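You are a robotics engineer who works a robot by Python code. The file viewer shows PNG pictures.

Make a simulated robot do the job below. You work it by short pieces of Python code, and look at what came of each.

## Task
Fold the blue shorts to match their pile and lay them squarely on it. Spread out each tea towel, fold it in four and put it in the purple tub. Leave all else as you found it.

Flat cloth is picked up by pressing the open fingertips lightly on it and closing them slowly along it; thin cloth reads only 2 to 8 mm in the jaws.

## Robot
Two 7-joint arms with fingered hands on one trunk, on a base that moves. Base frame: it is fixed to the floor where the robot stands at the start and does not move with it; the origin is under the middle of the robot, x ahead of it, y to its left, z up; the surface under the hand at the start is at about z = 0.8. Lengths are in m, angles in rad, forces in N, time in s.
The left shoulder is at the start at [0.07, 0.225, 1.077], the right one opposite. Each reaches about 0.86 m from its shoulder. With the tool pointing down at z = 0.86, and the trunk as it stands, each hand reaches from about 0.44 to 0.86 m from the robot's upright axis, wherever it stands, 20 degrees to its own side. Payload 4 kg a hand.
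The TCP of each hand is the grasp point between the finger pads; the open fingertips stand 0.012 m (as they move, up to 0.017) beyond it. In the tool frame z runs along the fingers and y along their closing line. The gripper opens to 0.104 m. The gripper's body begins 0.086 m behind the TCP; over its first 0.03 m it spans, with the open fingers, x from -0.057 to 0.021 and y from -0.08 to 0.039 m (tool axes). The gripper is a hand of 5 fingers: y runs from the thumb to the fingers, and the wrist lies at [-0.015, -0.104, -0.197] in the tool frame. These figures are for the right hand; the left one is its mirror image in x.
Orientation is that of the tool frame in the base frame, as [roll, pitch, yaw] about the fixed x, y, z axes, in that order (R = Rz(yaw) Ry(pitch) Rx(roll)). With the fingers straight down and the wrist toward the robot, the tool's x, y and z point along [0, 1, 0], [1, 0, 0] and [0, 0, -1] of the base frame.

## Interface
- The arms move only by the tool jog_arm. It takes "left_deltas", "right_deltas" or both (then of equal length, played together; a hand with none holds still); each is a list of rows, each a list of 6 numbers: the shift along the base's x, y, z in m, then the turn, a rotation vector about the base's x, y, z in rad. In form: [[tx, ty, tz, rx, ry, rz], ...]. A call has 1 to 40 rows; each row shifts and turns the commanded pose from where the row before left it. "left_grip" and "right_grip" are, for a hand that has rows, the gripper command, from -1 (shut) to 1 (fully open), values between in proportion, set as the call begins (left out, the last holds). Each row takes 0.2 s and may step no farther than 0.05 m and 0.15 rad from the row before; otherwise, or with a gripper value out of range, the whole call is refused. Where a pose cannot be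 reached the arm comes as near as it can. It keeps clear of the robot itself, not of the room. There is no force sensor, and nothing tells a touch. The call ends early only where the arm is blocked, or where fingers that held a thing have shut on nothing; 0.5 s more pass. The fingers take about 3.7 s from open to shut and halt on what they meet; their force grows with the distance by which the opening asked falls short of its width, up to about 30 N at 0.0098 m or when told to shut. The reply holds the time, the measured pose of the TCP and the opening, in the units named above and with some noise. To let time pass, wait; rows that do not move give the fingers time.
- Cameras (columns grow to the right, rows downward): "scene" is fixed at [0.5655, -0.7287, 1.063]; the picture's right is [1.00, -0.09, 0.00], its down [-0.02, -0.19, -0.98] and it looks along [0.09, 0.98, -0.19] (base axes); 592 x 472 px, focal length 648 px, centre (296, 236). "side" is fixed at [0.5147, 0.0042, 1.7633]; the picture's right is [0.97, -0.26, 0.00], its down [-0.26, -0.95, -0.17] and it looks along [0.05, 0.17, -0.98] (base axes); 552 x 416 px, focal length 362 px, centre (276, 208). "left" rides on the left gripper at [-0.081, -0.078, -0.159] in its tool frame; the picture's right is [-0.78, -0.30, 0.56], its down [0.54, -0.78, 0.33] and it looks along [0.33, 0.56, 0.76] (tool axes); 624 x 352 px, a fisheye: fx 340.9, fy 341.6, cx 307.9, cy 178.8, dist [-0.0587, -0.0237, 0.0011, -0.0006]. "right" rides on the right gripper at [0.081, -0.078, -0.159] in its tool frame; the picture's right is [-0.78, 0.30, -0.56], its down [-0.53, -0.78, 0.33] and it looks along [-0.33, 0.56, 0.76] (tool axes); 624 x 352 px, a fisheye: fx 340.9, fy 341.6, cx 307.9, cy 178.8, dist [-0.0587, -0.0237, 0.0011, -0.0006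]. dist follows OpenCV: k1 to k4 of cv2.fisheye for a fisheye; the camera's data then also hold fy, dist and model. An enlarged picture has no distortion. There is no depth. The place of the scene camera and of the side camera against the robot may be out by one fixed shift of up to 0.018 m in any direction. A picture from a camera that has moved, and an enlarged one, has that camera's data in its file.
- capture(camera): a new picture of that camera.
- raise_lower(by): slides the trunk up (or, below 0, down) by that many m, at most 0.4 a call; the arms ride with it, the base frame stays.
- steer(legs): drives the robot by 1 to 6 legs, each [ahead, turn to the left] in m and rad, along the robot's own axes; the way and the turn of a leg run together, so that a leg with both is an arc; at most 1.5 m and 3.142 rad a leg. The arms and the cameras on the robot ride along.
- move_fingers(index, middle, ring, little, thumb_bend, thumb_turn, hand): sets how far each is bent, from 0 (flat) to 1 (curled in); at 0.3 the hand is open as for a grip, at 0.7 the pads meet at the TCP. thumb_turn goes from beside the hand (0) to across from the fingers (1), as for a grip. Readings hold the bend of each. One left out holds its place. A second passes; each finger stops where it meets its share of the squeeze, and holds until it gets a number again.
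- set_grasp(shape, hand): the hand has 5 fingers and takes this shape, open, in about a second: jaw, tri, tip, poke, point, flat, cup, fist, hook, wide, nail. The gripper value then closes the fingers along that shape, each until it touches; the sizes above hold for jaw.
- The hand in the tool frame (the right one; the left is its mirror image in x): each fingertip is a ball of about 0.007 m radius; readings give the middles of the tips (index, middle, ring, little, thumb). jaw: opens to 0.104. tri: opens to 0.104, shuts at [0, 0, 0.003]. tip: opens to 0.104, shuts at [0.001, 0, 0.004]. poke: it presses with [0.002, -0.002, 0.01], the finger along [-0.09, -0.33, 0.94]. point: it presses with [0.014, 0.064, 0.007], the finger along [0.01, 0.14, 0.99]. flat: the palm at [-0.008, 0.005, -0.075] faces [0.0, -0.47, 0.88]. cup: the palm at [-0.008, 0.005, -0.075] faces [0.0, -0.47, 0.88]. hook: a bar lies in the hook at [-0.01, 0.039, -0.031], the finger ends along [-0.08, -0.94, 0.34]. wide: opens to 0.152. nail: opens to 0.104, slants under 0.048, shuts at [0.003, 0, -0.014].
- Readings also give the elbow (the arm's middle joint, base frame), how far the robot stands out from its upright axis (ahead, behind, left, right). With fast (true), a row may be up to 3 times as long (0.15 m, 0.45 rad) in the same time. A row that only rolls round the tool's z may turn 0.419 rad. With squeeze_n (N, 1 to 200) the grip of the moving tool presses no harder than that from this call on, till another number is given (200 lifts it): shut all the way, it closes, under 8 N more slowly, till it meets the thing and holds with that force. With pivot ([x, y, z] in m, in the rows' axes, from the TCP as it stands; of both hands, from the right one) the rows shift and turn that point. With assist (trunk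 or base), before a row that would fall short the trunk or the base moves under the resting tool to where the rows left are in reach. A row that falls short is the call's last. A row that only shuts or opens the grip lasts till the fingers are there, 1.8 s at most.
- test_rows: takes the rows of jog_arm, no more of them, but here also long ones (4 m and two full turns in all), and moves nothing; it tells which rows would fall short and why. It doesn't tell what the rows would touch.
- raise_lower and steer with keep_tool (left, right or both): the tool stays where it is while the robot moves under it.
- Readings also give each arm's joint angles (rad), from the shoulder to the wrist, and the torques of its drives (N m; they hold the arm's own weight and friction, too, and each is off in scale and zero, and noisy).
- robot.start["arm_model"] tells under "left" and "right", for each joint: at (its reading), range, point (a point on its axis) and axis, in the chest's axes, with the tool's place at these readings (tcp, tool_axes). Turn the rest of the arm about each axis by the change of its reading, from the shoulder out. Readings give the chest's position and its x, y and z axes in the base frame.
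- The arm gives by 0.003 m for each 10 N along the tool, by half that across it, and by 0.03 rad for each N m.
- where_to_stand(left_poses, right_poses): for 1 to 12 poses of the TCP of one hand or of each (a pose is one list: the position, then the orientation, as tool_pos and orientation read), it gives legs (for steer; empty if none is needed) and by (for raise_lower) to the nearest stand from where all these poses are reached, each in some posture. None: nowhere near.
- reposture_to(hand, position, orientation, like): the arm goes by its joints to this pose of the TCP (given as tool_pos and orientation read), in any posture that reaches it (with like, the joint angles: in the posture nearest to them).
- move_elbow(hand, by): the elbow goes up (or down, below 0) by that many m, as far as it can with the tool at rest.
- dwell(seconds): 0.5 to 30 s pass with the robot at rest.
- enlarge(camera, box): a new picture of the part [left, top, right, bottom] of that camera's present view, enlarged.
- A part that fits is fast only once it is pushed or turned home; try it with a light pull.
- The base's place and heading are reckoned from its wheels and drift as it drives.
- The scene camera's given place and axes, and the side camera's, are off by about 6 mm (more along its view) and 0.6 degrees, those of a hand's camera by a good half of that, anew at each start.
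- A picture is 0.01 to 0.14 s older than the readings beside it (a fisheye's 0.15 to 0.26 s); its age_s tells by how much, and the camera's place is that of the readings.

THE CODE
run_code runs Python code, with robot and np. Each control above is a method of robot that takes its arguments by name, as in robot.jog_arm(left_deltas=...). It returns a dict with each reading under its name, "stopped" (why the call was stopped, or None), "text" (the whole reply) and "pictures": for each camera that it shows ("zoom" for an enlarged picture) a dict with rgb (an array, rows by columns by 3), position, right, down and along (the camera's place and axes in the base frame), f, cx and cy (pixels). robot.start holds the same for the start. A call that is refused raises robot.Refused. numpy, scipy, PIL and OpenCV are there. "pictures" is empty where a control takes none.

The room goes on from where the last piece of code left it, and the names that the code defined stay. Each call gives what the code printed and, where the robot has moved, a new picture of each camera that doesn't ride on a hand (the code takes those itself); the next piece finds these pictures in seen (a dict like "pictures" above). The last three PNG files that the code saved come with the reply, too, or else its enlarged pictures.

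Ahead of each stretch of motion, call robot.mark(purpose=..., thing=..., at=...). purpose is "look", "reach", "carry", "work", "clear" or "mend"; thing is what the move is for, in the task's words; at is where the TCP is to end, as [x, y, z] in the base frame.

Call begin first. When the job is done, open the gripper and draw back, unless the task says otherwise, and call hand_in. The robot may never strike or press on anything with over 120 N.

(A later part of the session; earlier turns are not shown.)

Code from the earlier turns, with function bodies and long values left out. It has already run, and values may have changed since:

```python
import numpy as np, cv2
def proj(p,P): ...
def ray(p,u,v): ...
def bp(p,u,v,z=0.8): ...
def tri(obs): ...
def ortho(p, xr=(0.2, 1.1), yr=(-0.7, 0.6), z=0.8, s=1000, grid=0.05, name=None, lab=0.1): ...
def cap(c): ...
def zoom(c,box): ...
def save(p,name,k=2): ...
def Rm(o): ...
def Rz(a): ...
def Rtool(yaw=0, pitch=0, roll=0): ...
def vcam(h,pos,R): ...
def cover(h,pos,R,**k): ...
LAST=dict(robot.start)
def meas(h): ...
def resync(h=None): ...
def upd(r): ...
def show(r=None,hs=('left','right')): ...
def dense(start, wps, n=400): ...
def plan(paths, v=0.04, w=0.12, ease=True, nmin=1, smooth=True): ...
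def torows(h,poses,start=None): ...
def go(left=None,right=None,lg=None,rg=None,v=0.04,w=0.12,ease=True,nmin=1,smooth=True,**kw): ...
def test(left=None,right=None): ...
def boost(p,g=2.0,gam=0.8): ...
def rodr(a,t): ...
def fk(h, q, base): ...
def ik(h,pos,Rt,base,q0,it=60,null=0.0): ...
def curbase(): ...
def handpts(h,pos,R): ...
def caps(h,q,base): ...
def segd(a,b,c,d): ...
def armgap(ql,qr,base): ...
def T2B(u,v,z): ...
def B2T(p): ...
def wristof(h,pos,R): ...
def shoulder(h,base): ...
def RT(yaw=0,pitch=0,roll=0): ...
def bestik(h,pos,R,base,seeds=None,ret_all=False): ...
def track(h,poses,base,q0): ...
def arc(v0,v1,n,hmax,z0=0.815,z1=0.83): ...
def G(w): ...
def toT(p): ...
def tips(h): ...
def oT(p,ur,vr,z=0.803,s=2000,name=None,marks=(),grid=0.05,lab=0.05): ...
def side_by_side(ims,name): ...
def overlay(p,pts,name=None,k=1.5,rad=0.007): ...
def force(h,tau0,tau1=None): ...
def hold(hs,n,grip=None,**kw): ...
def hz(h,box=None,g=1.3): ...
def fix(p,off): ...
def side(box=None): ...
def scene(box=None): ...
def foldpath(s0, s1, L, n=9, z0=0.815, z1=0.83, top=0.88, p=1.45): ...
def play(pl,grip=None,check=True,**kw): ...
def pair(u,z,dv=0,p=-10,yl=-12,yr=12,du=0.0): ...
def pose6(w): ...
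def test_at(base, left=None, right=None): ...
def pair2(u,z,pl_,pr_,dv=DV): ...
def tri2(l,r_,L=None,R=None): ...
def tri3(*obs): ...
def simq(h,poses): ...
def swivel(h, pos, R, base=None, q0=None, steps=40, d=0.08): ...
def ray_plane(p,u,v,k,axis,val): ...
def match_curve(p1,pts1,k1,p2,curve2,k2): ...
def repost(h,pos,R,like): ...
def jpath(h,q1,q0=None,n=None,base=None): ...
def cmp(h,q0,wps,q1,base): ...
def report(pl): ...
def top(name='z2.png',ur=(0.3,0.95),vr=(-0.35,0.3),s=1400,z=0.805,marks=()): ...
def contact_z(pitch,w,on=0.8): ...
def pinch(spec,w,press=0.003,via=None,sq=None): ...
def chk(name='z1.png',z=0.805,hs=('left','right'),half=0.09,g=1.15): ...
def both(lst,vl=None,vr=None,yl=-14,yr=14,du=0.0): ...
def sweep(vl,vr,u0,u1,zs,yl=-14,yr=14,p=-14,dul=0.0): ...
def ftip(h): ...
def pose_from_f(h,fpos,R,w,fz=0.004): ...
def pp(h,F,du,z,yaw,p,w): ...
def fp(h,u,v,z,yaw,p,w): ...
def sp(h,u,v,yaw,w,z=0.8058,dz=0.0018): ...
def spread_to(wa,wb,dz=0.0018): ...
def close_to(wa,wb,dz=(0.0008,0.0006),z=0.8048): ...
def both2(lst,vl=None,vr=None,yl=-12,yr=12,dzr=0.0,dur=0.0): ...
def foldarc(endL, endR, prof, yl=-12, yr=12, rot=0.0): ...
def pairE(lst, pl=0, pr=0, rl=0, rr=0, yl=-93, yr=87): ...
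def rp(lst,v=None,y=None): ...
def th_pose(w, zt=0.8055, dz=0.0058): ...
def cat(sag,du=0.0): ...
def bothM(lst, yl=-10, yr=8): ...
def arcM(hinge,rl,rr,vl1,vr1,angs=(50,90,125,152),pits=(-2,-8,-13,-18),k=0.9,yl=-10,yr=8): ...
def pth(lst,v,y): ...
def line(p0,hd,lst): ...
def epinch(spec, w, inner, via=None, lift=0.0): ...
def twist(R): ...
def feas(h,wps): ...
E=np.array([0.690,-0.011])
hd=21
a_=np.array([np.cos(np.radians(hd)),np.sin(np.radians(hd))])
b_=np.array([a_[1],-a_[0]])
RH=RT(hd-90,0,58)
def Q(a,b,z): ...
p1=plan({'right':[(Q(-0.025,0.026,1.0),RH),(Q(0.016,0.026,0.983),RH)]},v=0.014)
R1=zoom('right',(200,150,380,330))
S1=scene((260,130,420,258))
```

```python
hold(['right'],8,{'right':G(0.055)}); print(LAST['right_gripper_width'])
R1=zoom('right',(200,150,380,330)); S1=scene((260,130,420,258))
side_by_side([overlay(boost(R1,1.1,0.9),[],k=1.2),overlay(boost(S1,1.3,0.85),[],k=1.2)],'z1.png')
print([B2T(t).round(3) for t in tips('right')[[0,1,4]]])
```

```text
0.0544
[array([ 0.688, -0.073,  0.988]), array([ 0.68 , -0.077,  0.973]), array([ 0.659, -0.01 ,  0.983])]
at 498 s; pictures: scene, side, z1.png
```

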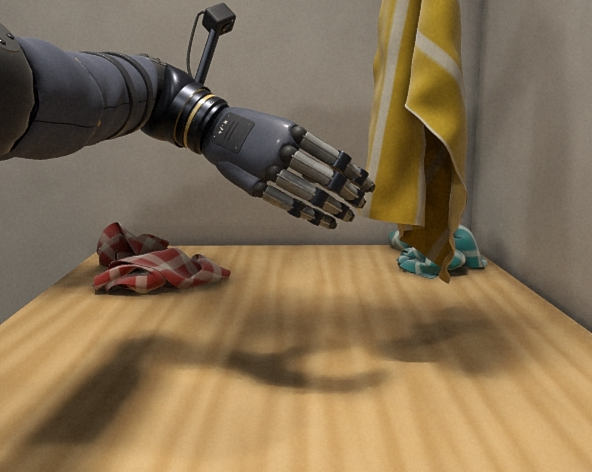

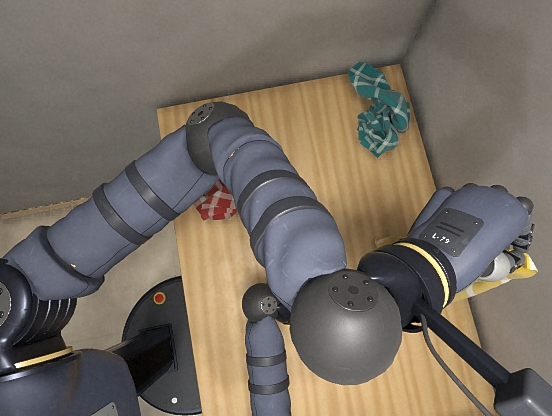

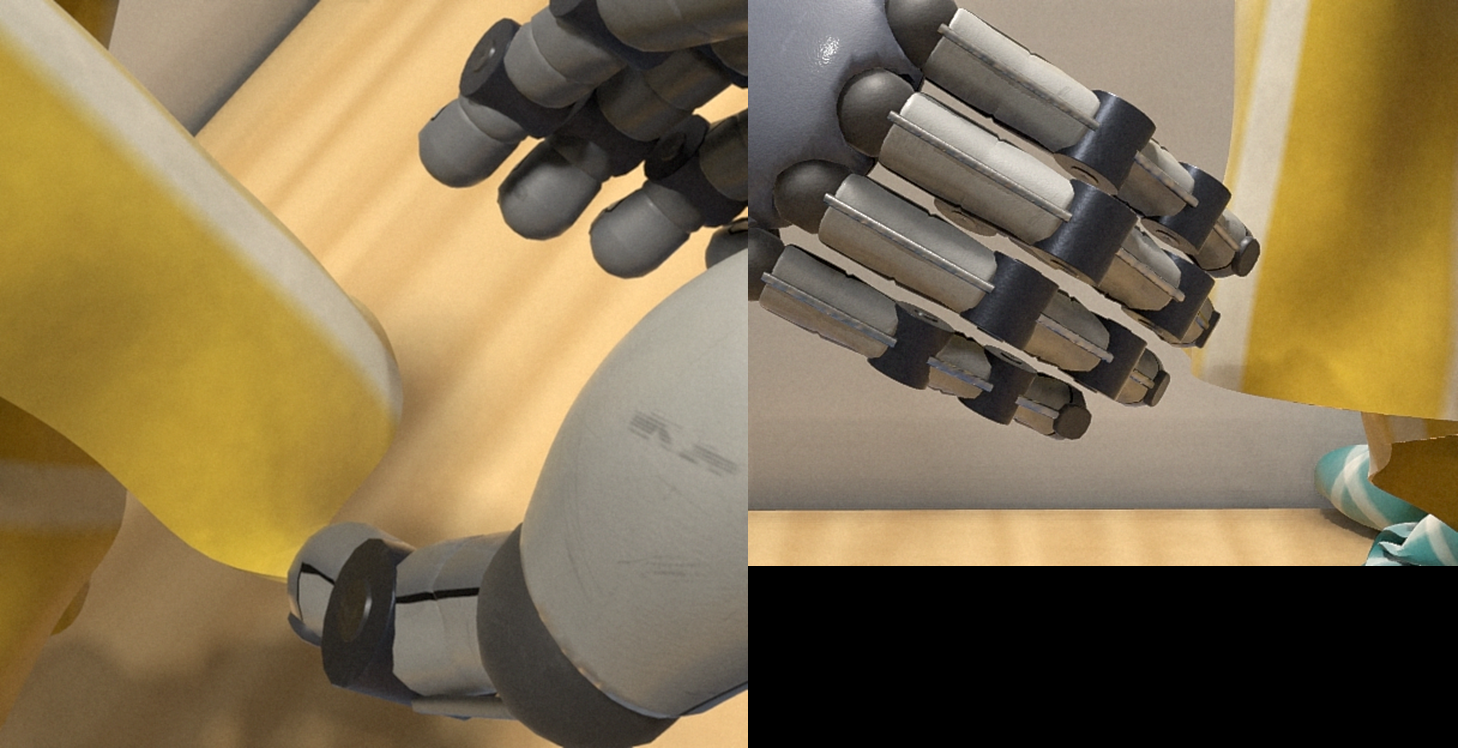

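```python
res=[]
for pos in [(0.82,-0.06,1.39),(0.82,0.0,1.39),(0.82,0.06,1.39),(0.85,0.0,1.39)]:
    for yaw in (60,70,80,90):
        for p in (0,15,30):
            for ro in (-45,-60,-75):
                e,m,q=feas('left',[(T2B(*pos),RT(yaw,p,ro))])
                if e<0.001 and m>0.03: res.append((round(twist(RT(yaw,p,ro))),pos,yaw,p,ro,round(float(m),2)))
for x in sorted(res)[::-1][:14]: print(x)
for tu,tv in ((0.78,-0.03),(0.78,-0.08),(0.78,-0.13),(0.81,-0.08)):
  for hd in (15,5,-5):
    out=[]
    for ro in (50,62,75):
        R=RT(hd-90,0,ro); t=T2B(tu,tv,0.975); e,m,q=feas('right',[(t-0.05*R[:,2],R),(t,R)]); out.append((ro,round(e,3),round(m,2)))
    print(tu,tv,hd,[(a,float(b),float(c)) for a,b,c in out])
R1=zoom('right',(150,130,380,352)); S1=scene((290,130,450,258))
side_by_side([overlay(boost(R1,1.1,0.9),[],k=1.2),overlay(boost(S1,1.3,0.85),[],k=1.2)],'z1.png')
```

```text
(90, (0.85, 0.0, 1.39), 90, 0, -45, 0.05)
(90, (0.85, 0.0, 1.39), 90, 0, -60, 0.11)
(90, (0.85, 0.0, 1.39), 90, 0, -75, 0.15)
(90, (0.82, 0.06, 1.39), 90, 0, -60, 0.07)
(90, (0.82, 0.06, 1.39), 90, 0, -75, 0.15)
(90, (0.82, 0.0, 1.39), 90, 0, -75, 0.11)
(90, (0.82, -0.06, 1.39), 90, 0, -75, 0.08)
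(84, (0.85, 0.0, 1.39), 90, 15, -45, 0.06)
(81, (0.85, 0.0, 1.39), 90, 15, -60, 0.12)
(81, (0.82, 0.06, 1.39), 90, 15, -60, 0.08)
(81, (0.82, 0.0, 1.39), 90, 15, -60, 0.04)
(80, (0.85, 0.0, 1.39), 80, 0, -45, 0.11)
(80, (0.85, 0.0, 1.39), 80, 0, -60, 0.15)
(80, (0.85, 0.0, 1.39), 80, 0, -75, 0.17)
0.78 -0.03 15 [(50, 0.001, 0.0), (62, 0.0, 0.02), (75, 0.012, 0.0)]
0.78 -0.03 5 [(50, 0.041, 0.0), (62, 0.026, 0.0), (75, 0.04, 0.0)]
0.78 -0.03 -5 [(50, 0.053, 0.0), (62, 0.056, 0.0), (75, 0.07, 0.0)]
0.78 -0.08 15 [(50, 0.0, 0.18), (62, 0.0, 0.08), (75, 0.0, 0.0)]
0.78 -0.08 5 [(50, 0.0, 0.03), (62, 0.0, 0.0), (75, 0.012, 0.0)]
0.78 -0.08 -5 [(50, 0.02, 0.0), (62, 0.024, 0.0), (75, 0.041, 0.0)]
0.78 -0.13 15 [(50, 0.0, 0.17), (62, 0.0, 0.1), (75, 0.0, 0.0)]
0.78 -0.13 5 [(50, 0.0, 0.1), (62, 0.0, 0.04), (75, 0.0, 0.0)]
0.78 -0.13 -5 [(50, 0.0, 0.04), (62, 0.0, 0.0), (75, 0.015, 0.0)]
0.81 -0.08 15 [(50, 0.0, 0.12), (62, 0.0, 0.07), (75, 0.0, 0.0)]
0.81 -0.08 5 [(50, 0.007, 0.0), (62, 0.006, 0.0), (75, 0.024, 0.0)]
0.81 -0.08 -5 [(50, 0.04, 0.0), (62, 0.036, 0.0), (75, 0.052, 0.0)]
at 498 s; pictures: z1.png
```

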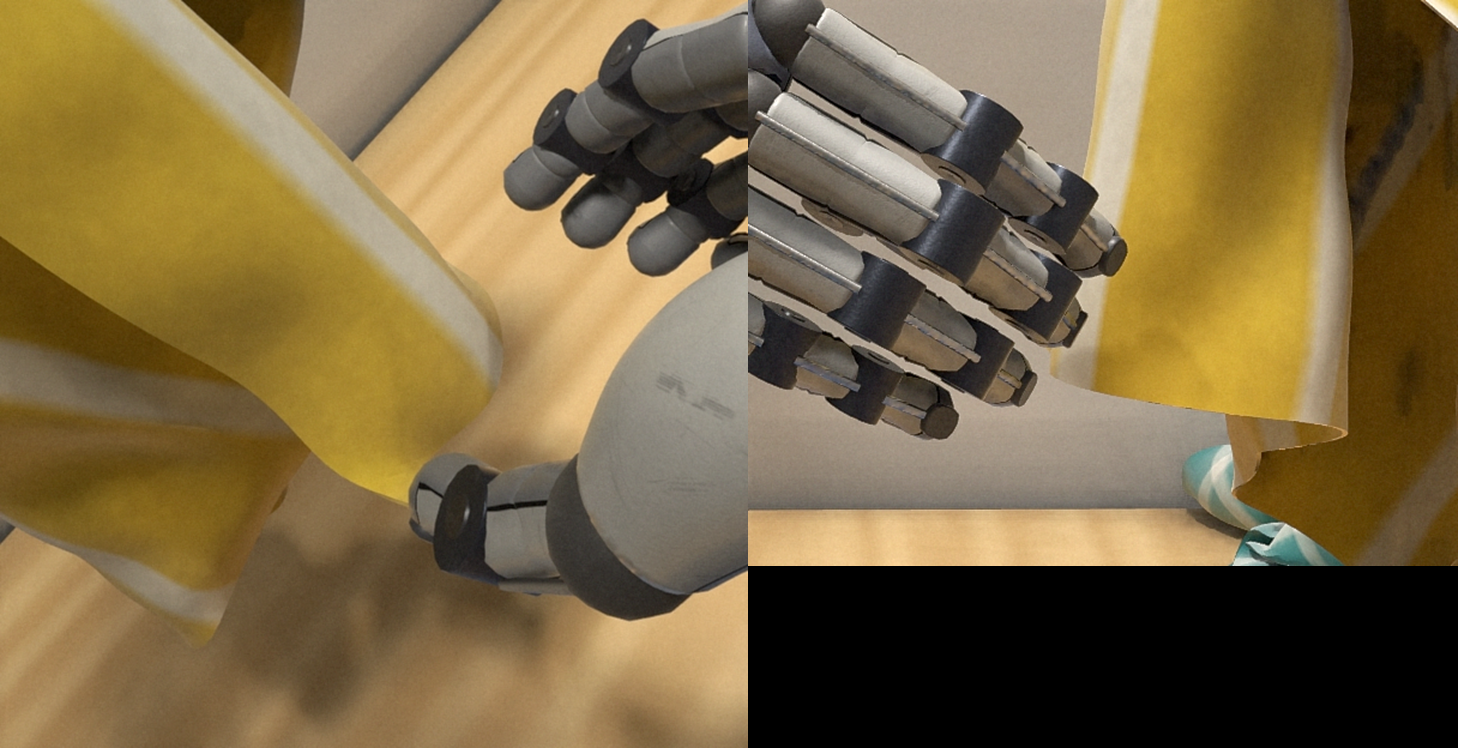

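```python
for pos in [(0.82,-0.05,1.39),(0.84,-0.04,1.39),(0.84,-0.07,1.39)]:
    for o in [(95,0,-75),(100,0,-80),(105,0,-85),(110,0,-90),(100,-10,-80)]:
        e,m,q=feas('left',[(T2B(*pos),RT(*o))]); print(pos,o,round(twist(RT(*o))),round(e,3),round(m,2),q.round(2))
```

```text
(0.82, -0.05, 1.39) (95, 0, -75) 95 0.0 0.04 [ 1.57  0.08 -1.1   1.28 -0.1  -1.97  2.57]
(0.82, -0.05, 1.39) (100, 0, -80) 100 0.0 0.01 [ 1.56  0.04 -1.13  1.22 -0.19 -1.99  2.65]
(0.82, -0.05, 1.39) (105, 0, -85) 105 0.0 0.0 [ 1.54 -0.01 -1.14  1.14 -0.32 -2.    2.71]
(0.82, -0.05, 1.39) (110, 0, -90) 110 0.0 0.0 [ 1.51 -0.07 -1.12  1.03 -0.47 -2.    2.75]
(0.82, -0.05, 1.39) (100, -10, -80) 108 0.0 0.01 [ 1.55  0.03 -1.05  1.21 -0.16 -2.    2.76]
(0.84, -0.04, 1.39) (95, 0, -75) 95 0.0 0.1 [ 1.57  0.08 -1.09  1.21 -0.11 -1.9   2.57]
(0.84, -0.04, 1.39) (100, 0, -80) 100 0.0 0.08 [ 1.57  0.04 -1.12  1.14 -0.2  -1.92  2.66]
(0.84, -0.04, 1.39) (105, 0, -85) 105 0.0 0.06 [ 1.56 -0.01 -1.16  1.05 -0.28 -1.93  2.74]
(0.84, -0.04, 1.39) (110, 0, -90) 110 0.0 0.04 [ 1.56 -0.07 -1.19  0.93 -0.36 -1.94  2.82]
(0.84, -0.04, 1.39) (100, -10, -80) 108 0.0 0.07 [ 1.56  0.02 -1.04  1.13 -0.16 -1.92  2.76]
(0.84, -0.07, 1.39) (95, 0, -75) 95 0.0 0.09 [ 1.59 -0.   -1.1   1.12 -0.11 -1.9   2.59]
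(0.84, -0.07, 1.39) (100, 0, -80) 100 0.0 0.07 [ 1.59 -0.05 -1.14  1.05 -0.2  -1.92  2.68]
(0.84, -0.07, 1.39) (105, 0, -85) 105 0.0 0.05 [ 1.58 -0.1  -1.17  0.95 -0.28 -1.93  2.76]
(0.84, -0.07, 1.39) (110, 0, -90) 110 0.0 0.03 [ 1.58 -0.17 -1.2   0.81 -0.35 -1.93  2.85]
(0.84, -0.07, 1.39) (100, -10, -80) 108 0.0 0.06 [ 1.58 -0.06 -1.05  1.04 -0.16 -1.92  2.79]
at 498 s; pictures: none, as the robot has not moved
```

```python
RH=RT(-78,0,55)
pl=plan({'left':[(T2B(0.835,-0.05,1.395),RT(100,-3,-78))],'right':[(T2B(0.745,-0.10,1.005),RH)]},v=0.02,w=0.085); report(pl)
robot.mark(purpose='mend',thing='yellow tea towel, second corner',at=[float(x) for x in T2B(0.83,-0.085,0.975)])
play(pl); upd(robot.dwell(seconds=1.5)); show(); print(LAST['left_fingertips'])
R1=cap('right'); S1=scene((380,110,580,290))
overlay(boost(R1,1.1,0.9),[],'z1.png',k=2); overlay(boost(S1,1.3,0.85),[],'z2.png',k=1.6)
```

```text
left 13 rows; ikerr 0.0 elbow end [0.51 0.05 1.3 ] minz 1.3 max v 0.22 wrist minz 1.43 q end [ 1.59  0.01 -1.1   1.11 -0.15 -1.95  2.67] margin [1.36 0.41 1.47 0.74 2.35 0.05 0.33] max step 0.11
right 13 rows; ikerr 0.0001 elbow end [ 0.44 -0.32  1.1 ] minz 1.07 max v -0.32 wrist minz 1.08 q end [ 0.94 -0.12 -1.31  1.24 -0.23 -1.78  2.77] margin [2.   0.27 1.13 1.12 2.55 0.19 0.18] max step 0.02
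span [0.403 0.422] gap 0.102
t 503.2 stopped: None base [0.0964, -0.1605, -0.067] chest z 1.2847
  left [ 0.8303 -0.1009  1.3951] err [-0.1 -0.   0.1] 0.3deg w 0.0 q [1.588, 0.007, -1.093, 1.117, -0.159, -1.944, 2.66] elb [0.509, 0.023, 1.3]
  right [ 0.7363 -0.1444  1.0044] err [-1.2  0.9 -0.6] 0.4deg w 0.0544 q [0.984, -0.108, -1.37, 1.241, -0.152, -1.792, 2.824] elb [0.429, -0.352, 1.107]
[[-0.0017, 0.0071, 0.0052], [0.0117, -0.0025, 0.0025], [0.0278, -0.0012, -0.0003], [0.0429, 0.0022, -0.0122], [-0.0042, -0.0049, 0.0037]]
at 504 s; pictures: scene, side, z1.png, z2.png
```

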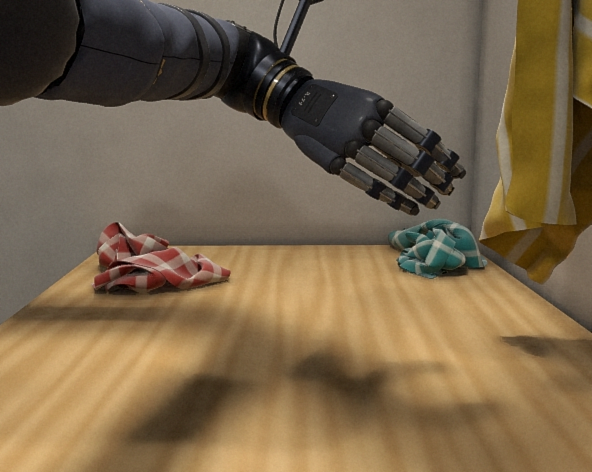

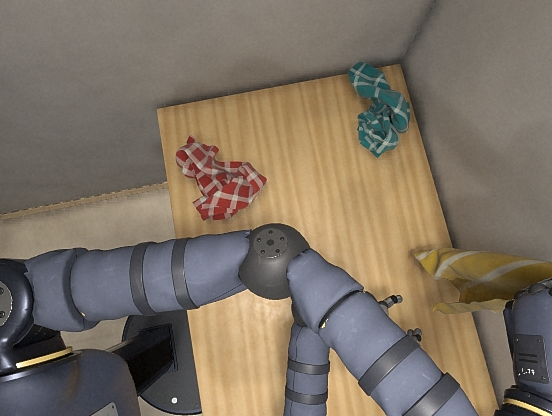

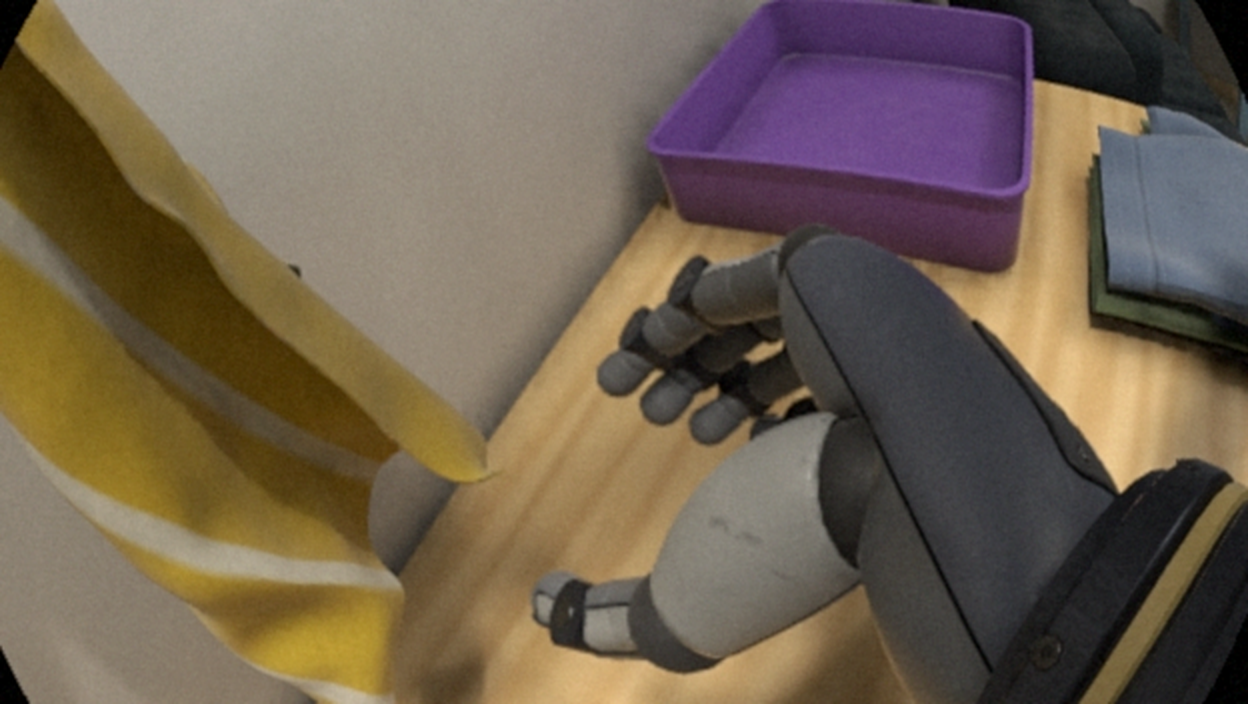

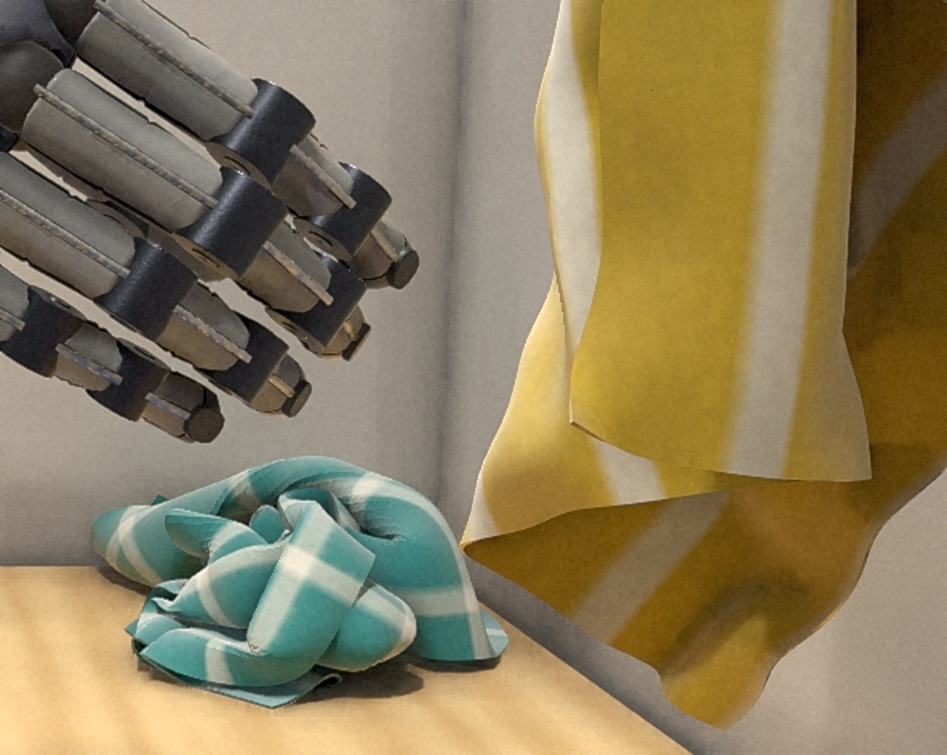

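```python
print(tri3((S1,571,423,1.6),(R1,500,473,2)), tri3((S1,755,475,1.6),(R1,385,472,2)))
R2=zoom('right',(130,130,330,330)); S2=scene((450,140,580,244)); D2=side((410,230,520,340))
side_by_side([overlay(boost(R2,1.3,0.9),[],k=1.0),overlay(boost(S2,1.3,0.85),[],k=1.0),overlay(boost(D2,1.1,0.9),[],k=1.0)],'z1.png')
print(R2['rgb'].shape,S2['rgb'].shape,D2['rgb'].shape)
```

```text
(array([ 0.812, -0.102,  0.969]), array([0.0019, 0.0019])) (array([ 0.868, -0.082,  0.958]), array([0.0051, 0.0051]))
(624, 624, 3) (472, 592, 3) (416, 552, 3)
at 506 s; pictures: z1.png
```

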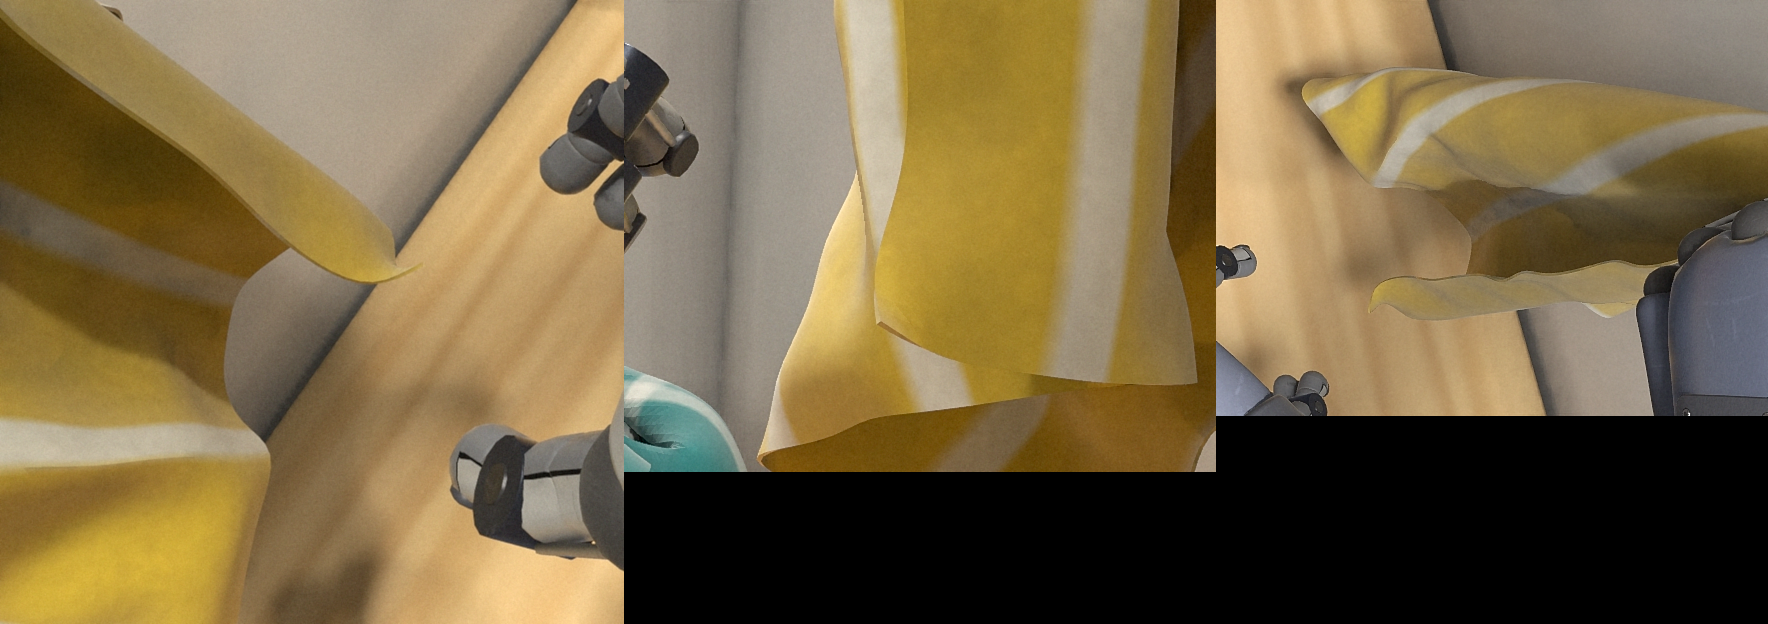

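```python
print(tri3((R2,421,263,1),(S2,254,321,1),(D2,153,315,1)))
for px in [(370,283),(320,268),(290,247),(240,195)]:
    best=min(((tri3((S2,x,y,1),(R2,px[0],px[1],1))[1][0],x,y) for x,y in [(251,300),(252,280),(256,260),(263,230),(272,190),(278,150),(282,100)]))
    print(px,best,tri3((S2,best[1],best[2],1),(R2,px[0],px[1],1)))
print('bottom of stripe side',tri3((R2,395,262,1),(S2,390,372,1)),tri3((R2,395,262,1),(S2,330,360,1)))
```

```text
(array([ 0.811, -0.111,  0.971]), array([0.0013, 0.0029, 0.0037]))
(370, 283) (np.float64(0.0001), 252, 280) (array([ 0.818, -0.096,  0.978]), array([0.0001, 0.0001]))
(320, 268) (np.float64(0.0014), 272, 190) (array([ 0.822, -0.09 ,  0.995]), array([0.0014, 0.0014]))
(290, 247) (np.float64(0.0002), 278, 150) (array([ 0.824, -0.089,  1.004]), array([0.0002, 0.0002]))
(240, 195) (np.float64(0.0054), 282, 100) (array([ 0.827, -0.09 ,  1.019]), array([0.0054, 0.0054]))
bottom of stripe side (array([ 0.838, -0.113,  0.958]), array([0.0044, 0.0044])) (array([ 0.829, -0.11 ,  0.963]), array([0.0009, 0.0009]))
at 506 s; pictures: none, as the robot has not moved
```

```python
t=T2B(0.840,-0.104,0.985)
pl=plan({'right':[(t-0.04*RH[:,2]+[0,0,-0.012],RH),(t,RH)]},v=0.022); report(pl)
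robot.mark(purpose='reach',thing='yellow tea towel, second corner',at=[float(x) for x in t])
play(pl); hold(['right'],9,{'right':-1}); print(LAST['right_fingertips'],LAST['right_gripper_width'])
R2=zoom('right',(200,150,380,330)); S2=scene((440,130,590,250)); D2=side((410,230,520,340))
side_by_side([overlay(boost(R2,1.3,0.9),[],k=1.0),overlay(boost(S2,1.3,0.85),[],k=1.0),overlay(boost(D2,1.1,0.9),[],k=1.0)],'z1.png')
```

```text
right 6 rows; ikerr 0.0002 elbow end [ 0.45 -0.27  1.14] minz 1.11 max v -0.27 wrist minz 1.09 q end [ 1.09 -0.28 -1.33  0.65 -0.12 -1.4   2.83] margin [1.88 0.12 1.2  0.62 2.71 0.24 0.18] max step 0.17
[[0.0074, 0.0005, 0.0041], [-0.0108, 0.002, 0.0057], [-0.0285, 0.0, -0.0003], [-0.0431, 0.0013, -0.013], [-0.0005, -0.0071, 0.0042]] 0.0
at 513 s; pictures: scene, side, z1.png
```

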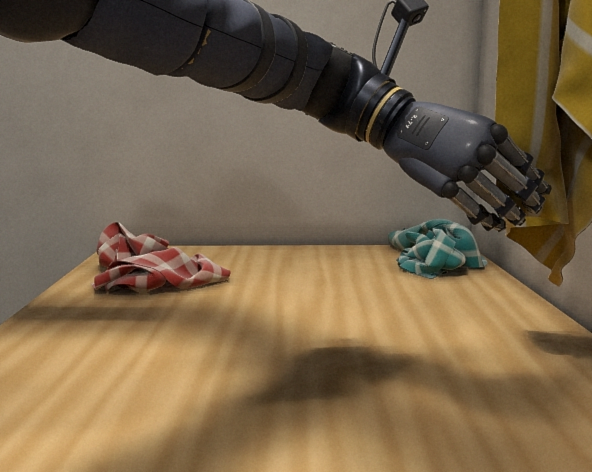

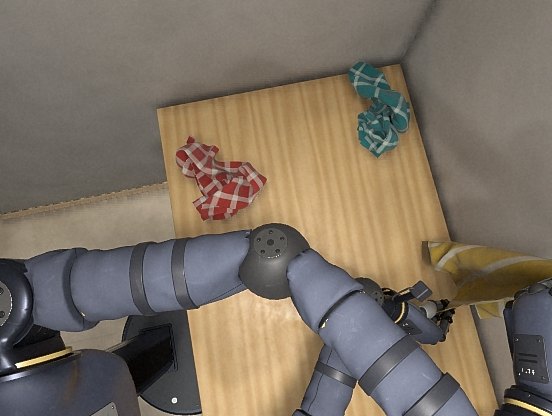

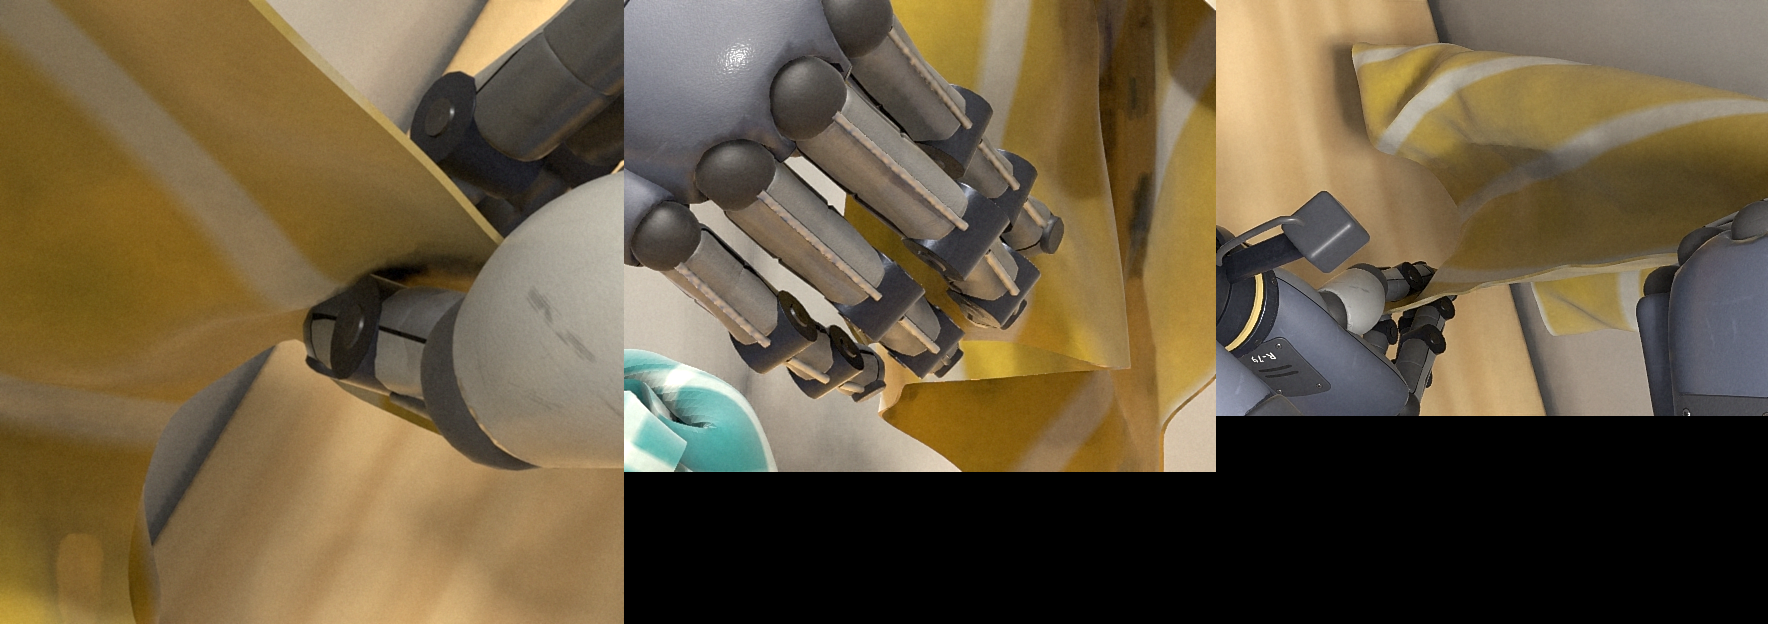

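```python
Lw=[(T2B(0.81,0.025,1.365),RT(45,15,-40)),(T2B(0.795,0.09,1.28),RT(-8,22,-5)),(T2B(0.79,0.118,1.165),RT(-45,15,18))]
Rw=[(T2B(0.815,-0.15,1.025),RT(-60,5,52)),(T2B(0.80,-0.225,1.075),RT(-25,15,35)),(T2B(0.79,-0.285,1.148),RT(10,24,0))]
pl=plan({'left':Lw,'right':Rw},v=0.03,w=0.13); report(pl)
print([round(float(np.linalg.norm(a[0]-b[0])),3) for a,b in zip(pl['left'],pl['right'])])
```

```text
left 23 rows; ikerr 0.0002 elbow end [0.38 0.33 1.24] minz 1.24 max v 0.33 wrist minz 1.32 q end [ 1.31  0.94 -1.06  1.53  1.34 -0.9  -0.31] margin [1.39 0.45 1.48 0.9  1.52 0.07 0.4 ] max step 0.16
right 23 rows; ikerr 0.0002 elbow end [ 0.44 -0.58  1.3 ] minz 1.14 max v -0.28 wrist minz 1.09 q end [ 1.65  0.71 -1.67  1.73  0.66 -0.91  1.22] margin [1.32 0.15 0.9  0.67 2.21 0.56 0.18] max step 0.14
span [0.374 0.412] gap 0.156
[0.412, 0.41, 0.406, 0.402, 0.398, 0.394, 0.39, 0.387, 0.384, 0.381, 0.379, 0.376, 0.375, 0.374, 0.374, 0.375, 0.376, 0.377, 0.379, 0.383, 0.389, 0.398, 0.403]
at 513 s; pictures: none, as the robot has not moved
```

```python
robot.mark(purpose='work',thing='yellow tea towel (spread out)',at=[float(x) for x in Lw[-1][0]])
play(pl); upd(robot.dwell(seconds=0.6)); show(); print(LAST['left_fingertips'],LAST['right_fingertips'])
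a=overlay(boost(cap('left'),1.1,0.9),[],k=1.3); b=overlay(boost(cap('right'),1.1,0.9),[],k=1.3); side_by_side([a,b],'z1.png')
side_by_side([hz('left'),hz('right')],'z2.png')
overlay(boost(side((340,150,552,416)),1.1,0.9),[],'z3.png',k=1.6)
```

```text
t 518.8 stopped: None base [0.0964, -0.1605, -0.067] chest z 1.2852
  left [0.7957 0.0687 1.1644] err [-0.  -0.9 -0.6] 0.3deg w 0.0 q [1.309, 0.939, -1.068, 1.529, 1.347, -0.894, -0.312] elb [0.401, 0.302, 1.241]
  right [ 0.7698 -0.3308  1.1479] err [-1.3  1.9 -0.1] 0.3deg w 0.0 q [1.67, 0.709, -1.702, 1.73, 0.663, -0.897, 1.232] elb [0.401, -0.606, 1.309]
[[-0.0016, 0.0078, 0.0052], [0.0112, -0.0037, 0.0021], [0.0278, -0.0012, -0.0003], [0.0429, 0.0022, -0.0122], [-0.0039, -0.0043, 0.0028]] [[0.0065, -0.0002, 0.0033], [-0.0112, 0.0023, 0.0057], [-0.0285, 0.0, -0.0003], [-0.0431, 0.0013, -0.013], [-0.002, -0.0055, 0.0037]]
at 521 s; pictures: scene, side, z1.png, z2.png, z3.png
```

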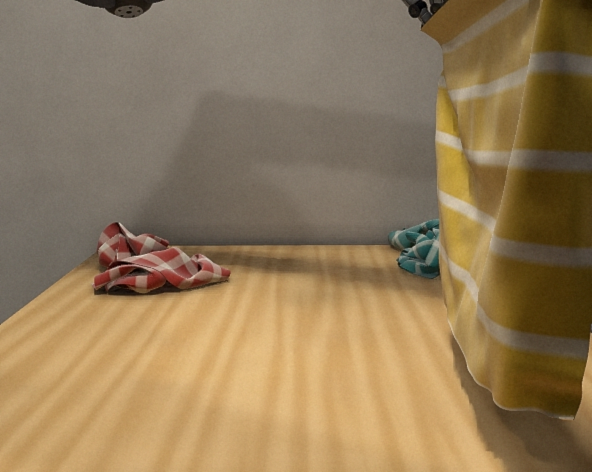

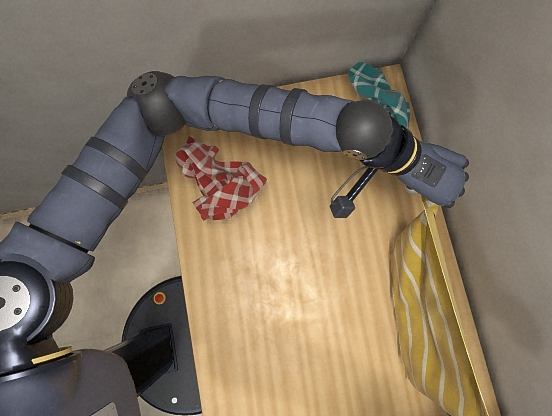

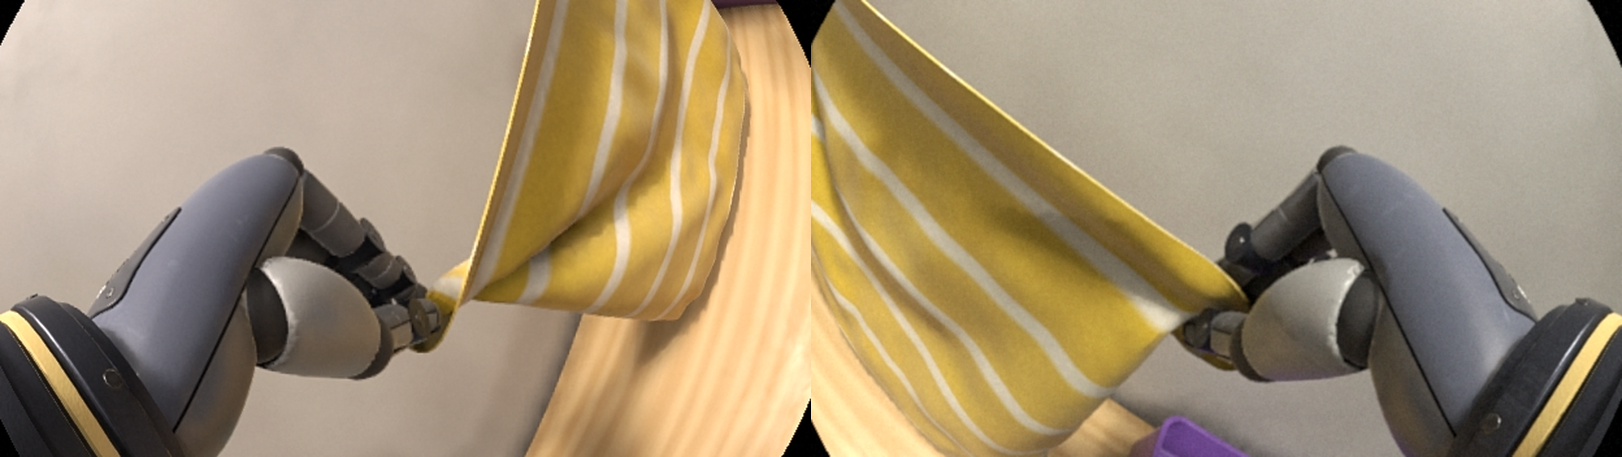

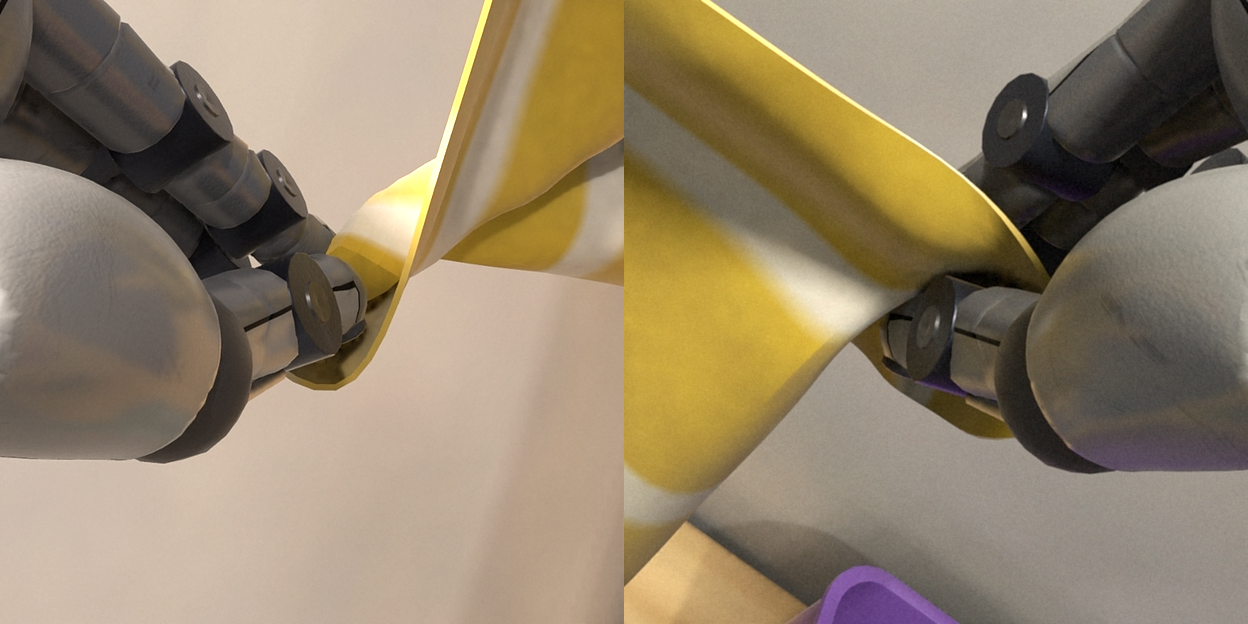

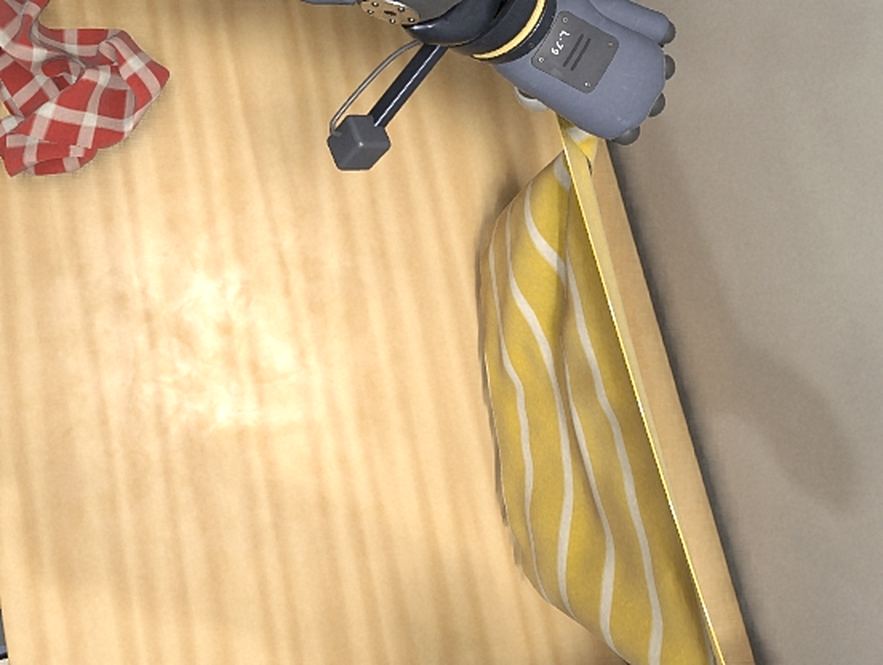

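```python
S=scene()
for px,v in [((447,318),0.12),((470,375),-0.1),((500,408),-0.22),((575,417),-0.28)]: print(ray_plane(S,px[0],px[1],1,1,v).round(3))
def both2(lst,vl,vr):
    # (u,z, left du, left dz, left orientation, right orientation)
    return {'left':[(T2B(u+du,vl,z+dz),RT(*ol)) for u,z,du,dz,ol,orr in lst],'right':[(T2B(u,vr,z),RT(*orr)) for u,z,du,dz,ol,orr in lst]}
VL,VR=0.122,-0.29
lay=[(0.765,1.098,0,0.015,(-52,13,20),(10,22,0)),(0.715,1.07,0,0.015,(-58,10,18),(10,18,0)),(0.635,1.005,-0.004,0.012,(-64,6,10),(10,8,0)),(0.545,0.925,-0.008,0.008,(-68,3,0),(12,-6,0)),(0.472,0.862,-0.012,0.003,(-70,0,-10),(14,-16,0)),(0.435,0.838,-0.013,0,(-70,0,-14),(15,-20,0))]
pl=plan(both2(lay,VL,VR),v=0.028,w=0.1); report(pl)
```

```text
[0.826 0.12  0.792]
[ 0.792 -0.1    0.806]
[ 0.78 -0.22  0.83]
[ 0.811 -0.28   0.852]
left 19 rows; ikerr 0.0002 elbow end [0.24 0.39 1.21] minz 1.21 max v 0.39 wrist minz 1.03 q end [ 0.59  1.33 -1.33  1.88  1.94 -0.68 -1.06] margin [1.68 1.24 1.24 0.6  0.92 1.13 1.94] max step 0.08
right 19 rows; ikerr 0.0003 elbow end [ 0.4  -0.6   1.19] minz 1.19 max v -0.58 wrist minz 1.06 q end [ 1.2   0.77 -2.03  2.18  0.58 -1.14  1.48] margin [1.32 1.12 0.54 0.33 2.23 0.86 1.53] max step 0.08
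span [0.406 0.413] gap 0.287
at 522 s; pictures: none, as the robot has not moved
```

```python
L1=zoom('left',(430,130,624,324)); S1=scene((400,250,592,450)); R1=cap('right')
side_by_side([overlay(boost(L1,1.1,0.9),[],k=1.2),overlay(boost(S1,1.3,0.85),[],k=1.4)],'z1.png'); print(L1['rgb'].shape,S1['rgb'].shape)
```

```text
(624, 624, 3) (472, 592, 3)
at 522 s; pictures: z1.png
```

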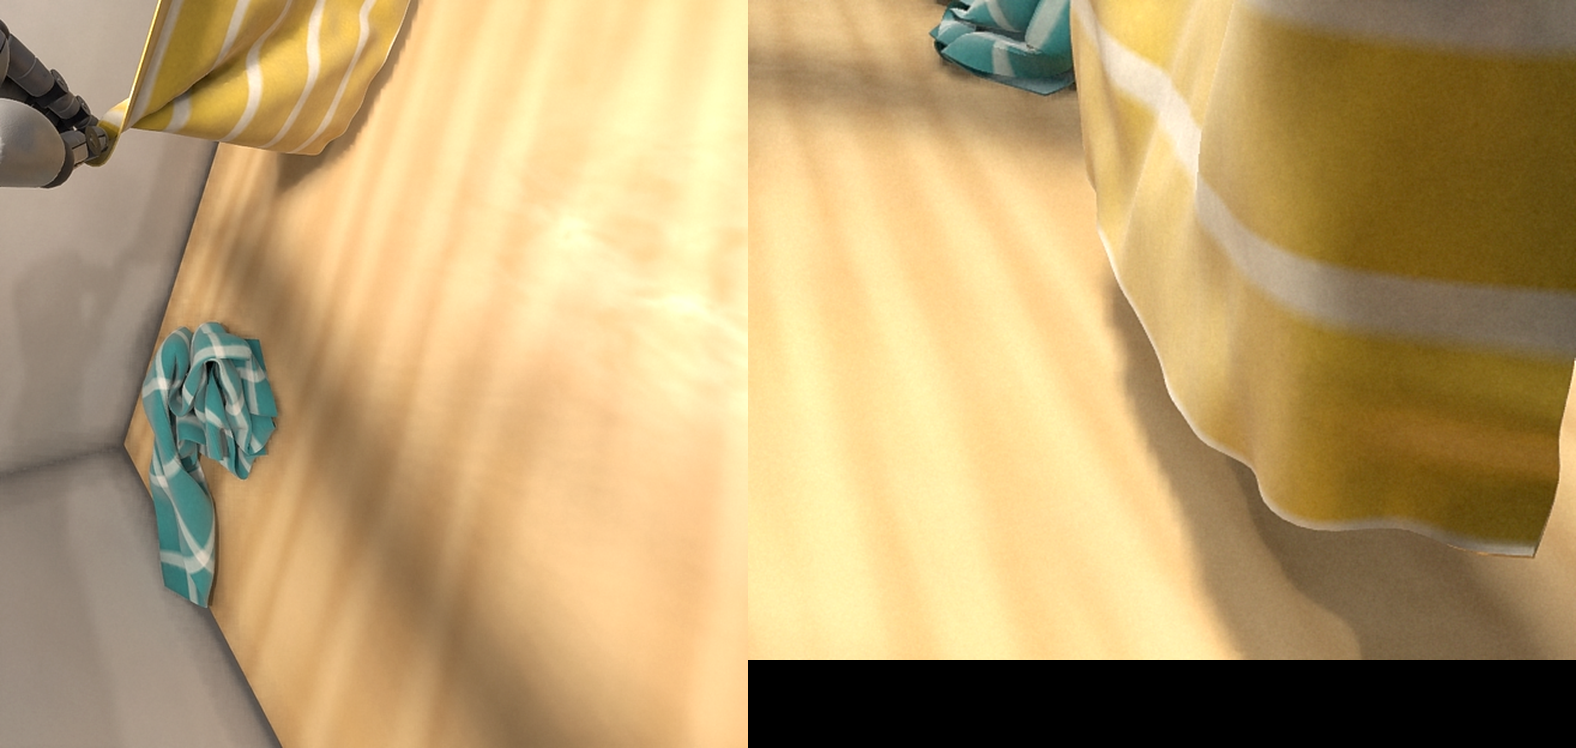

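```python
VL,VR=0.124,-0.291
lay=[(0.775,1.105,0,0.018,(-52,13,20),(10,22,0)),(0.72,1.073,0,0.017,(-58,10,18),(10,18,0)),(0.635,1.005,-0.004,0.012,(-64,6,10),(10,8,0)),(0.545,0.925,-0.008,0.008,(-68,3,0),(12,-6,0)),(0.475,0.864,-0.012,0.003,(-70,0,-10),(14,-16,0)),(0.442,0.838,-0.015,0,(-70,0,-14),(15,-20,0))]
pl=plan(both2(lay,VL,VR),v=0.026,w=0.1); report(pl)
robot.mark(purpose='work',thing='yellow tea towel (spread out)',at=[float(x) for x in pl['right'][-1][0]])
play(pl); show(); print(LAST['left_fingertips'],LAST['right_fingertips'])
top('z2.png',ur=(0.33,0.83),vr=(-0.4,0.22),s=1600); side_by_side([hz('left'),hz('right')],'z1.png')
```

```text
left 21 rows; ikerr 0.0002 elbow end [0.24 0.39 1.2 ] minz 1.2 max v 0.39 wrist minz 1.03 q end [ 0.59  1.32 -1.32  1.86  1.95 -0.7  -1.07] margin [1.68 1.24 1.25 0.61 0.91 1.13 1.93] max step 0.1
right 21 rows; ikerr 0.0002 elbow end [ 0.41 -0.6   1.19] minz 1.19 max v -0.58 wrist minz 1.06 q end [ 1.21  0.76 -2.02  2.16  0.6  -1.13  1.46] margin [1.32 1.12 0.54 0.33 2.22 0.88 1.54] max step 0.07
span [0.408 0.416] gap 0.289
t 526.3 stopped: None base [0.0964, -0.1605, -0.067] chest z 1.2845
  left [0.4335 0.0968 0.8387] err [-0.3 -0.9  0.7] 0.2deg w 0.0 q [0.572, 1.321, -1.293, 1.868, 1.946, -0.7, -1.068] elb [0.26, 0.37, 1.203]
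  right [ 0.4225 -0.3156  0.8378] err [-0.9  1.8 -0.2] 0.2deg w 0.0 q [1.199, 0.763, -2.011, 2.164, 0.6, -1.14, 1.456] elb [0.369, -0.619, 1.185]
[[-0.0016, 0.0099, 0.0062], [0.0109, -0.005, 0.0022], [0.0278, -0.0012, -0.0003], [0.0429, 0.0022, -0.0122], [-0.0043, -0.0004, 0.0021]] [[0.0081, 0.0014, 0.0038], [-0.0112, 0.0023, 0.0057], [-0.0285, 0.0, -0.0003], [-0.0431, 0.0013, -0.013], [-0.0022, -0.0054, 0.004]]
at 526 s; pictures: scene, side, z2.png, z1.png
```

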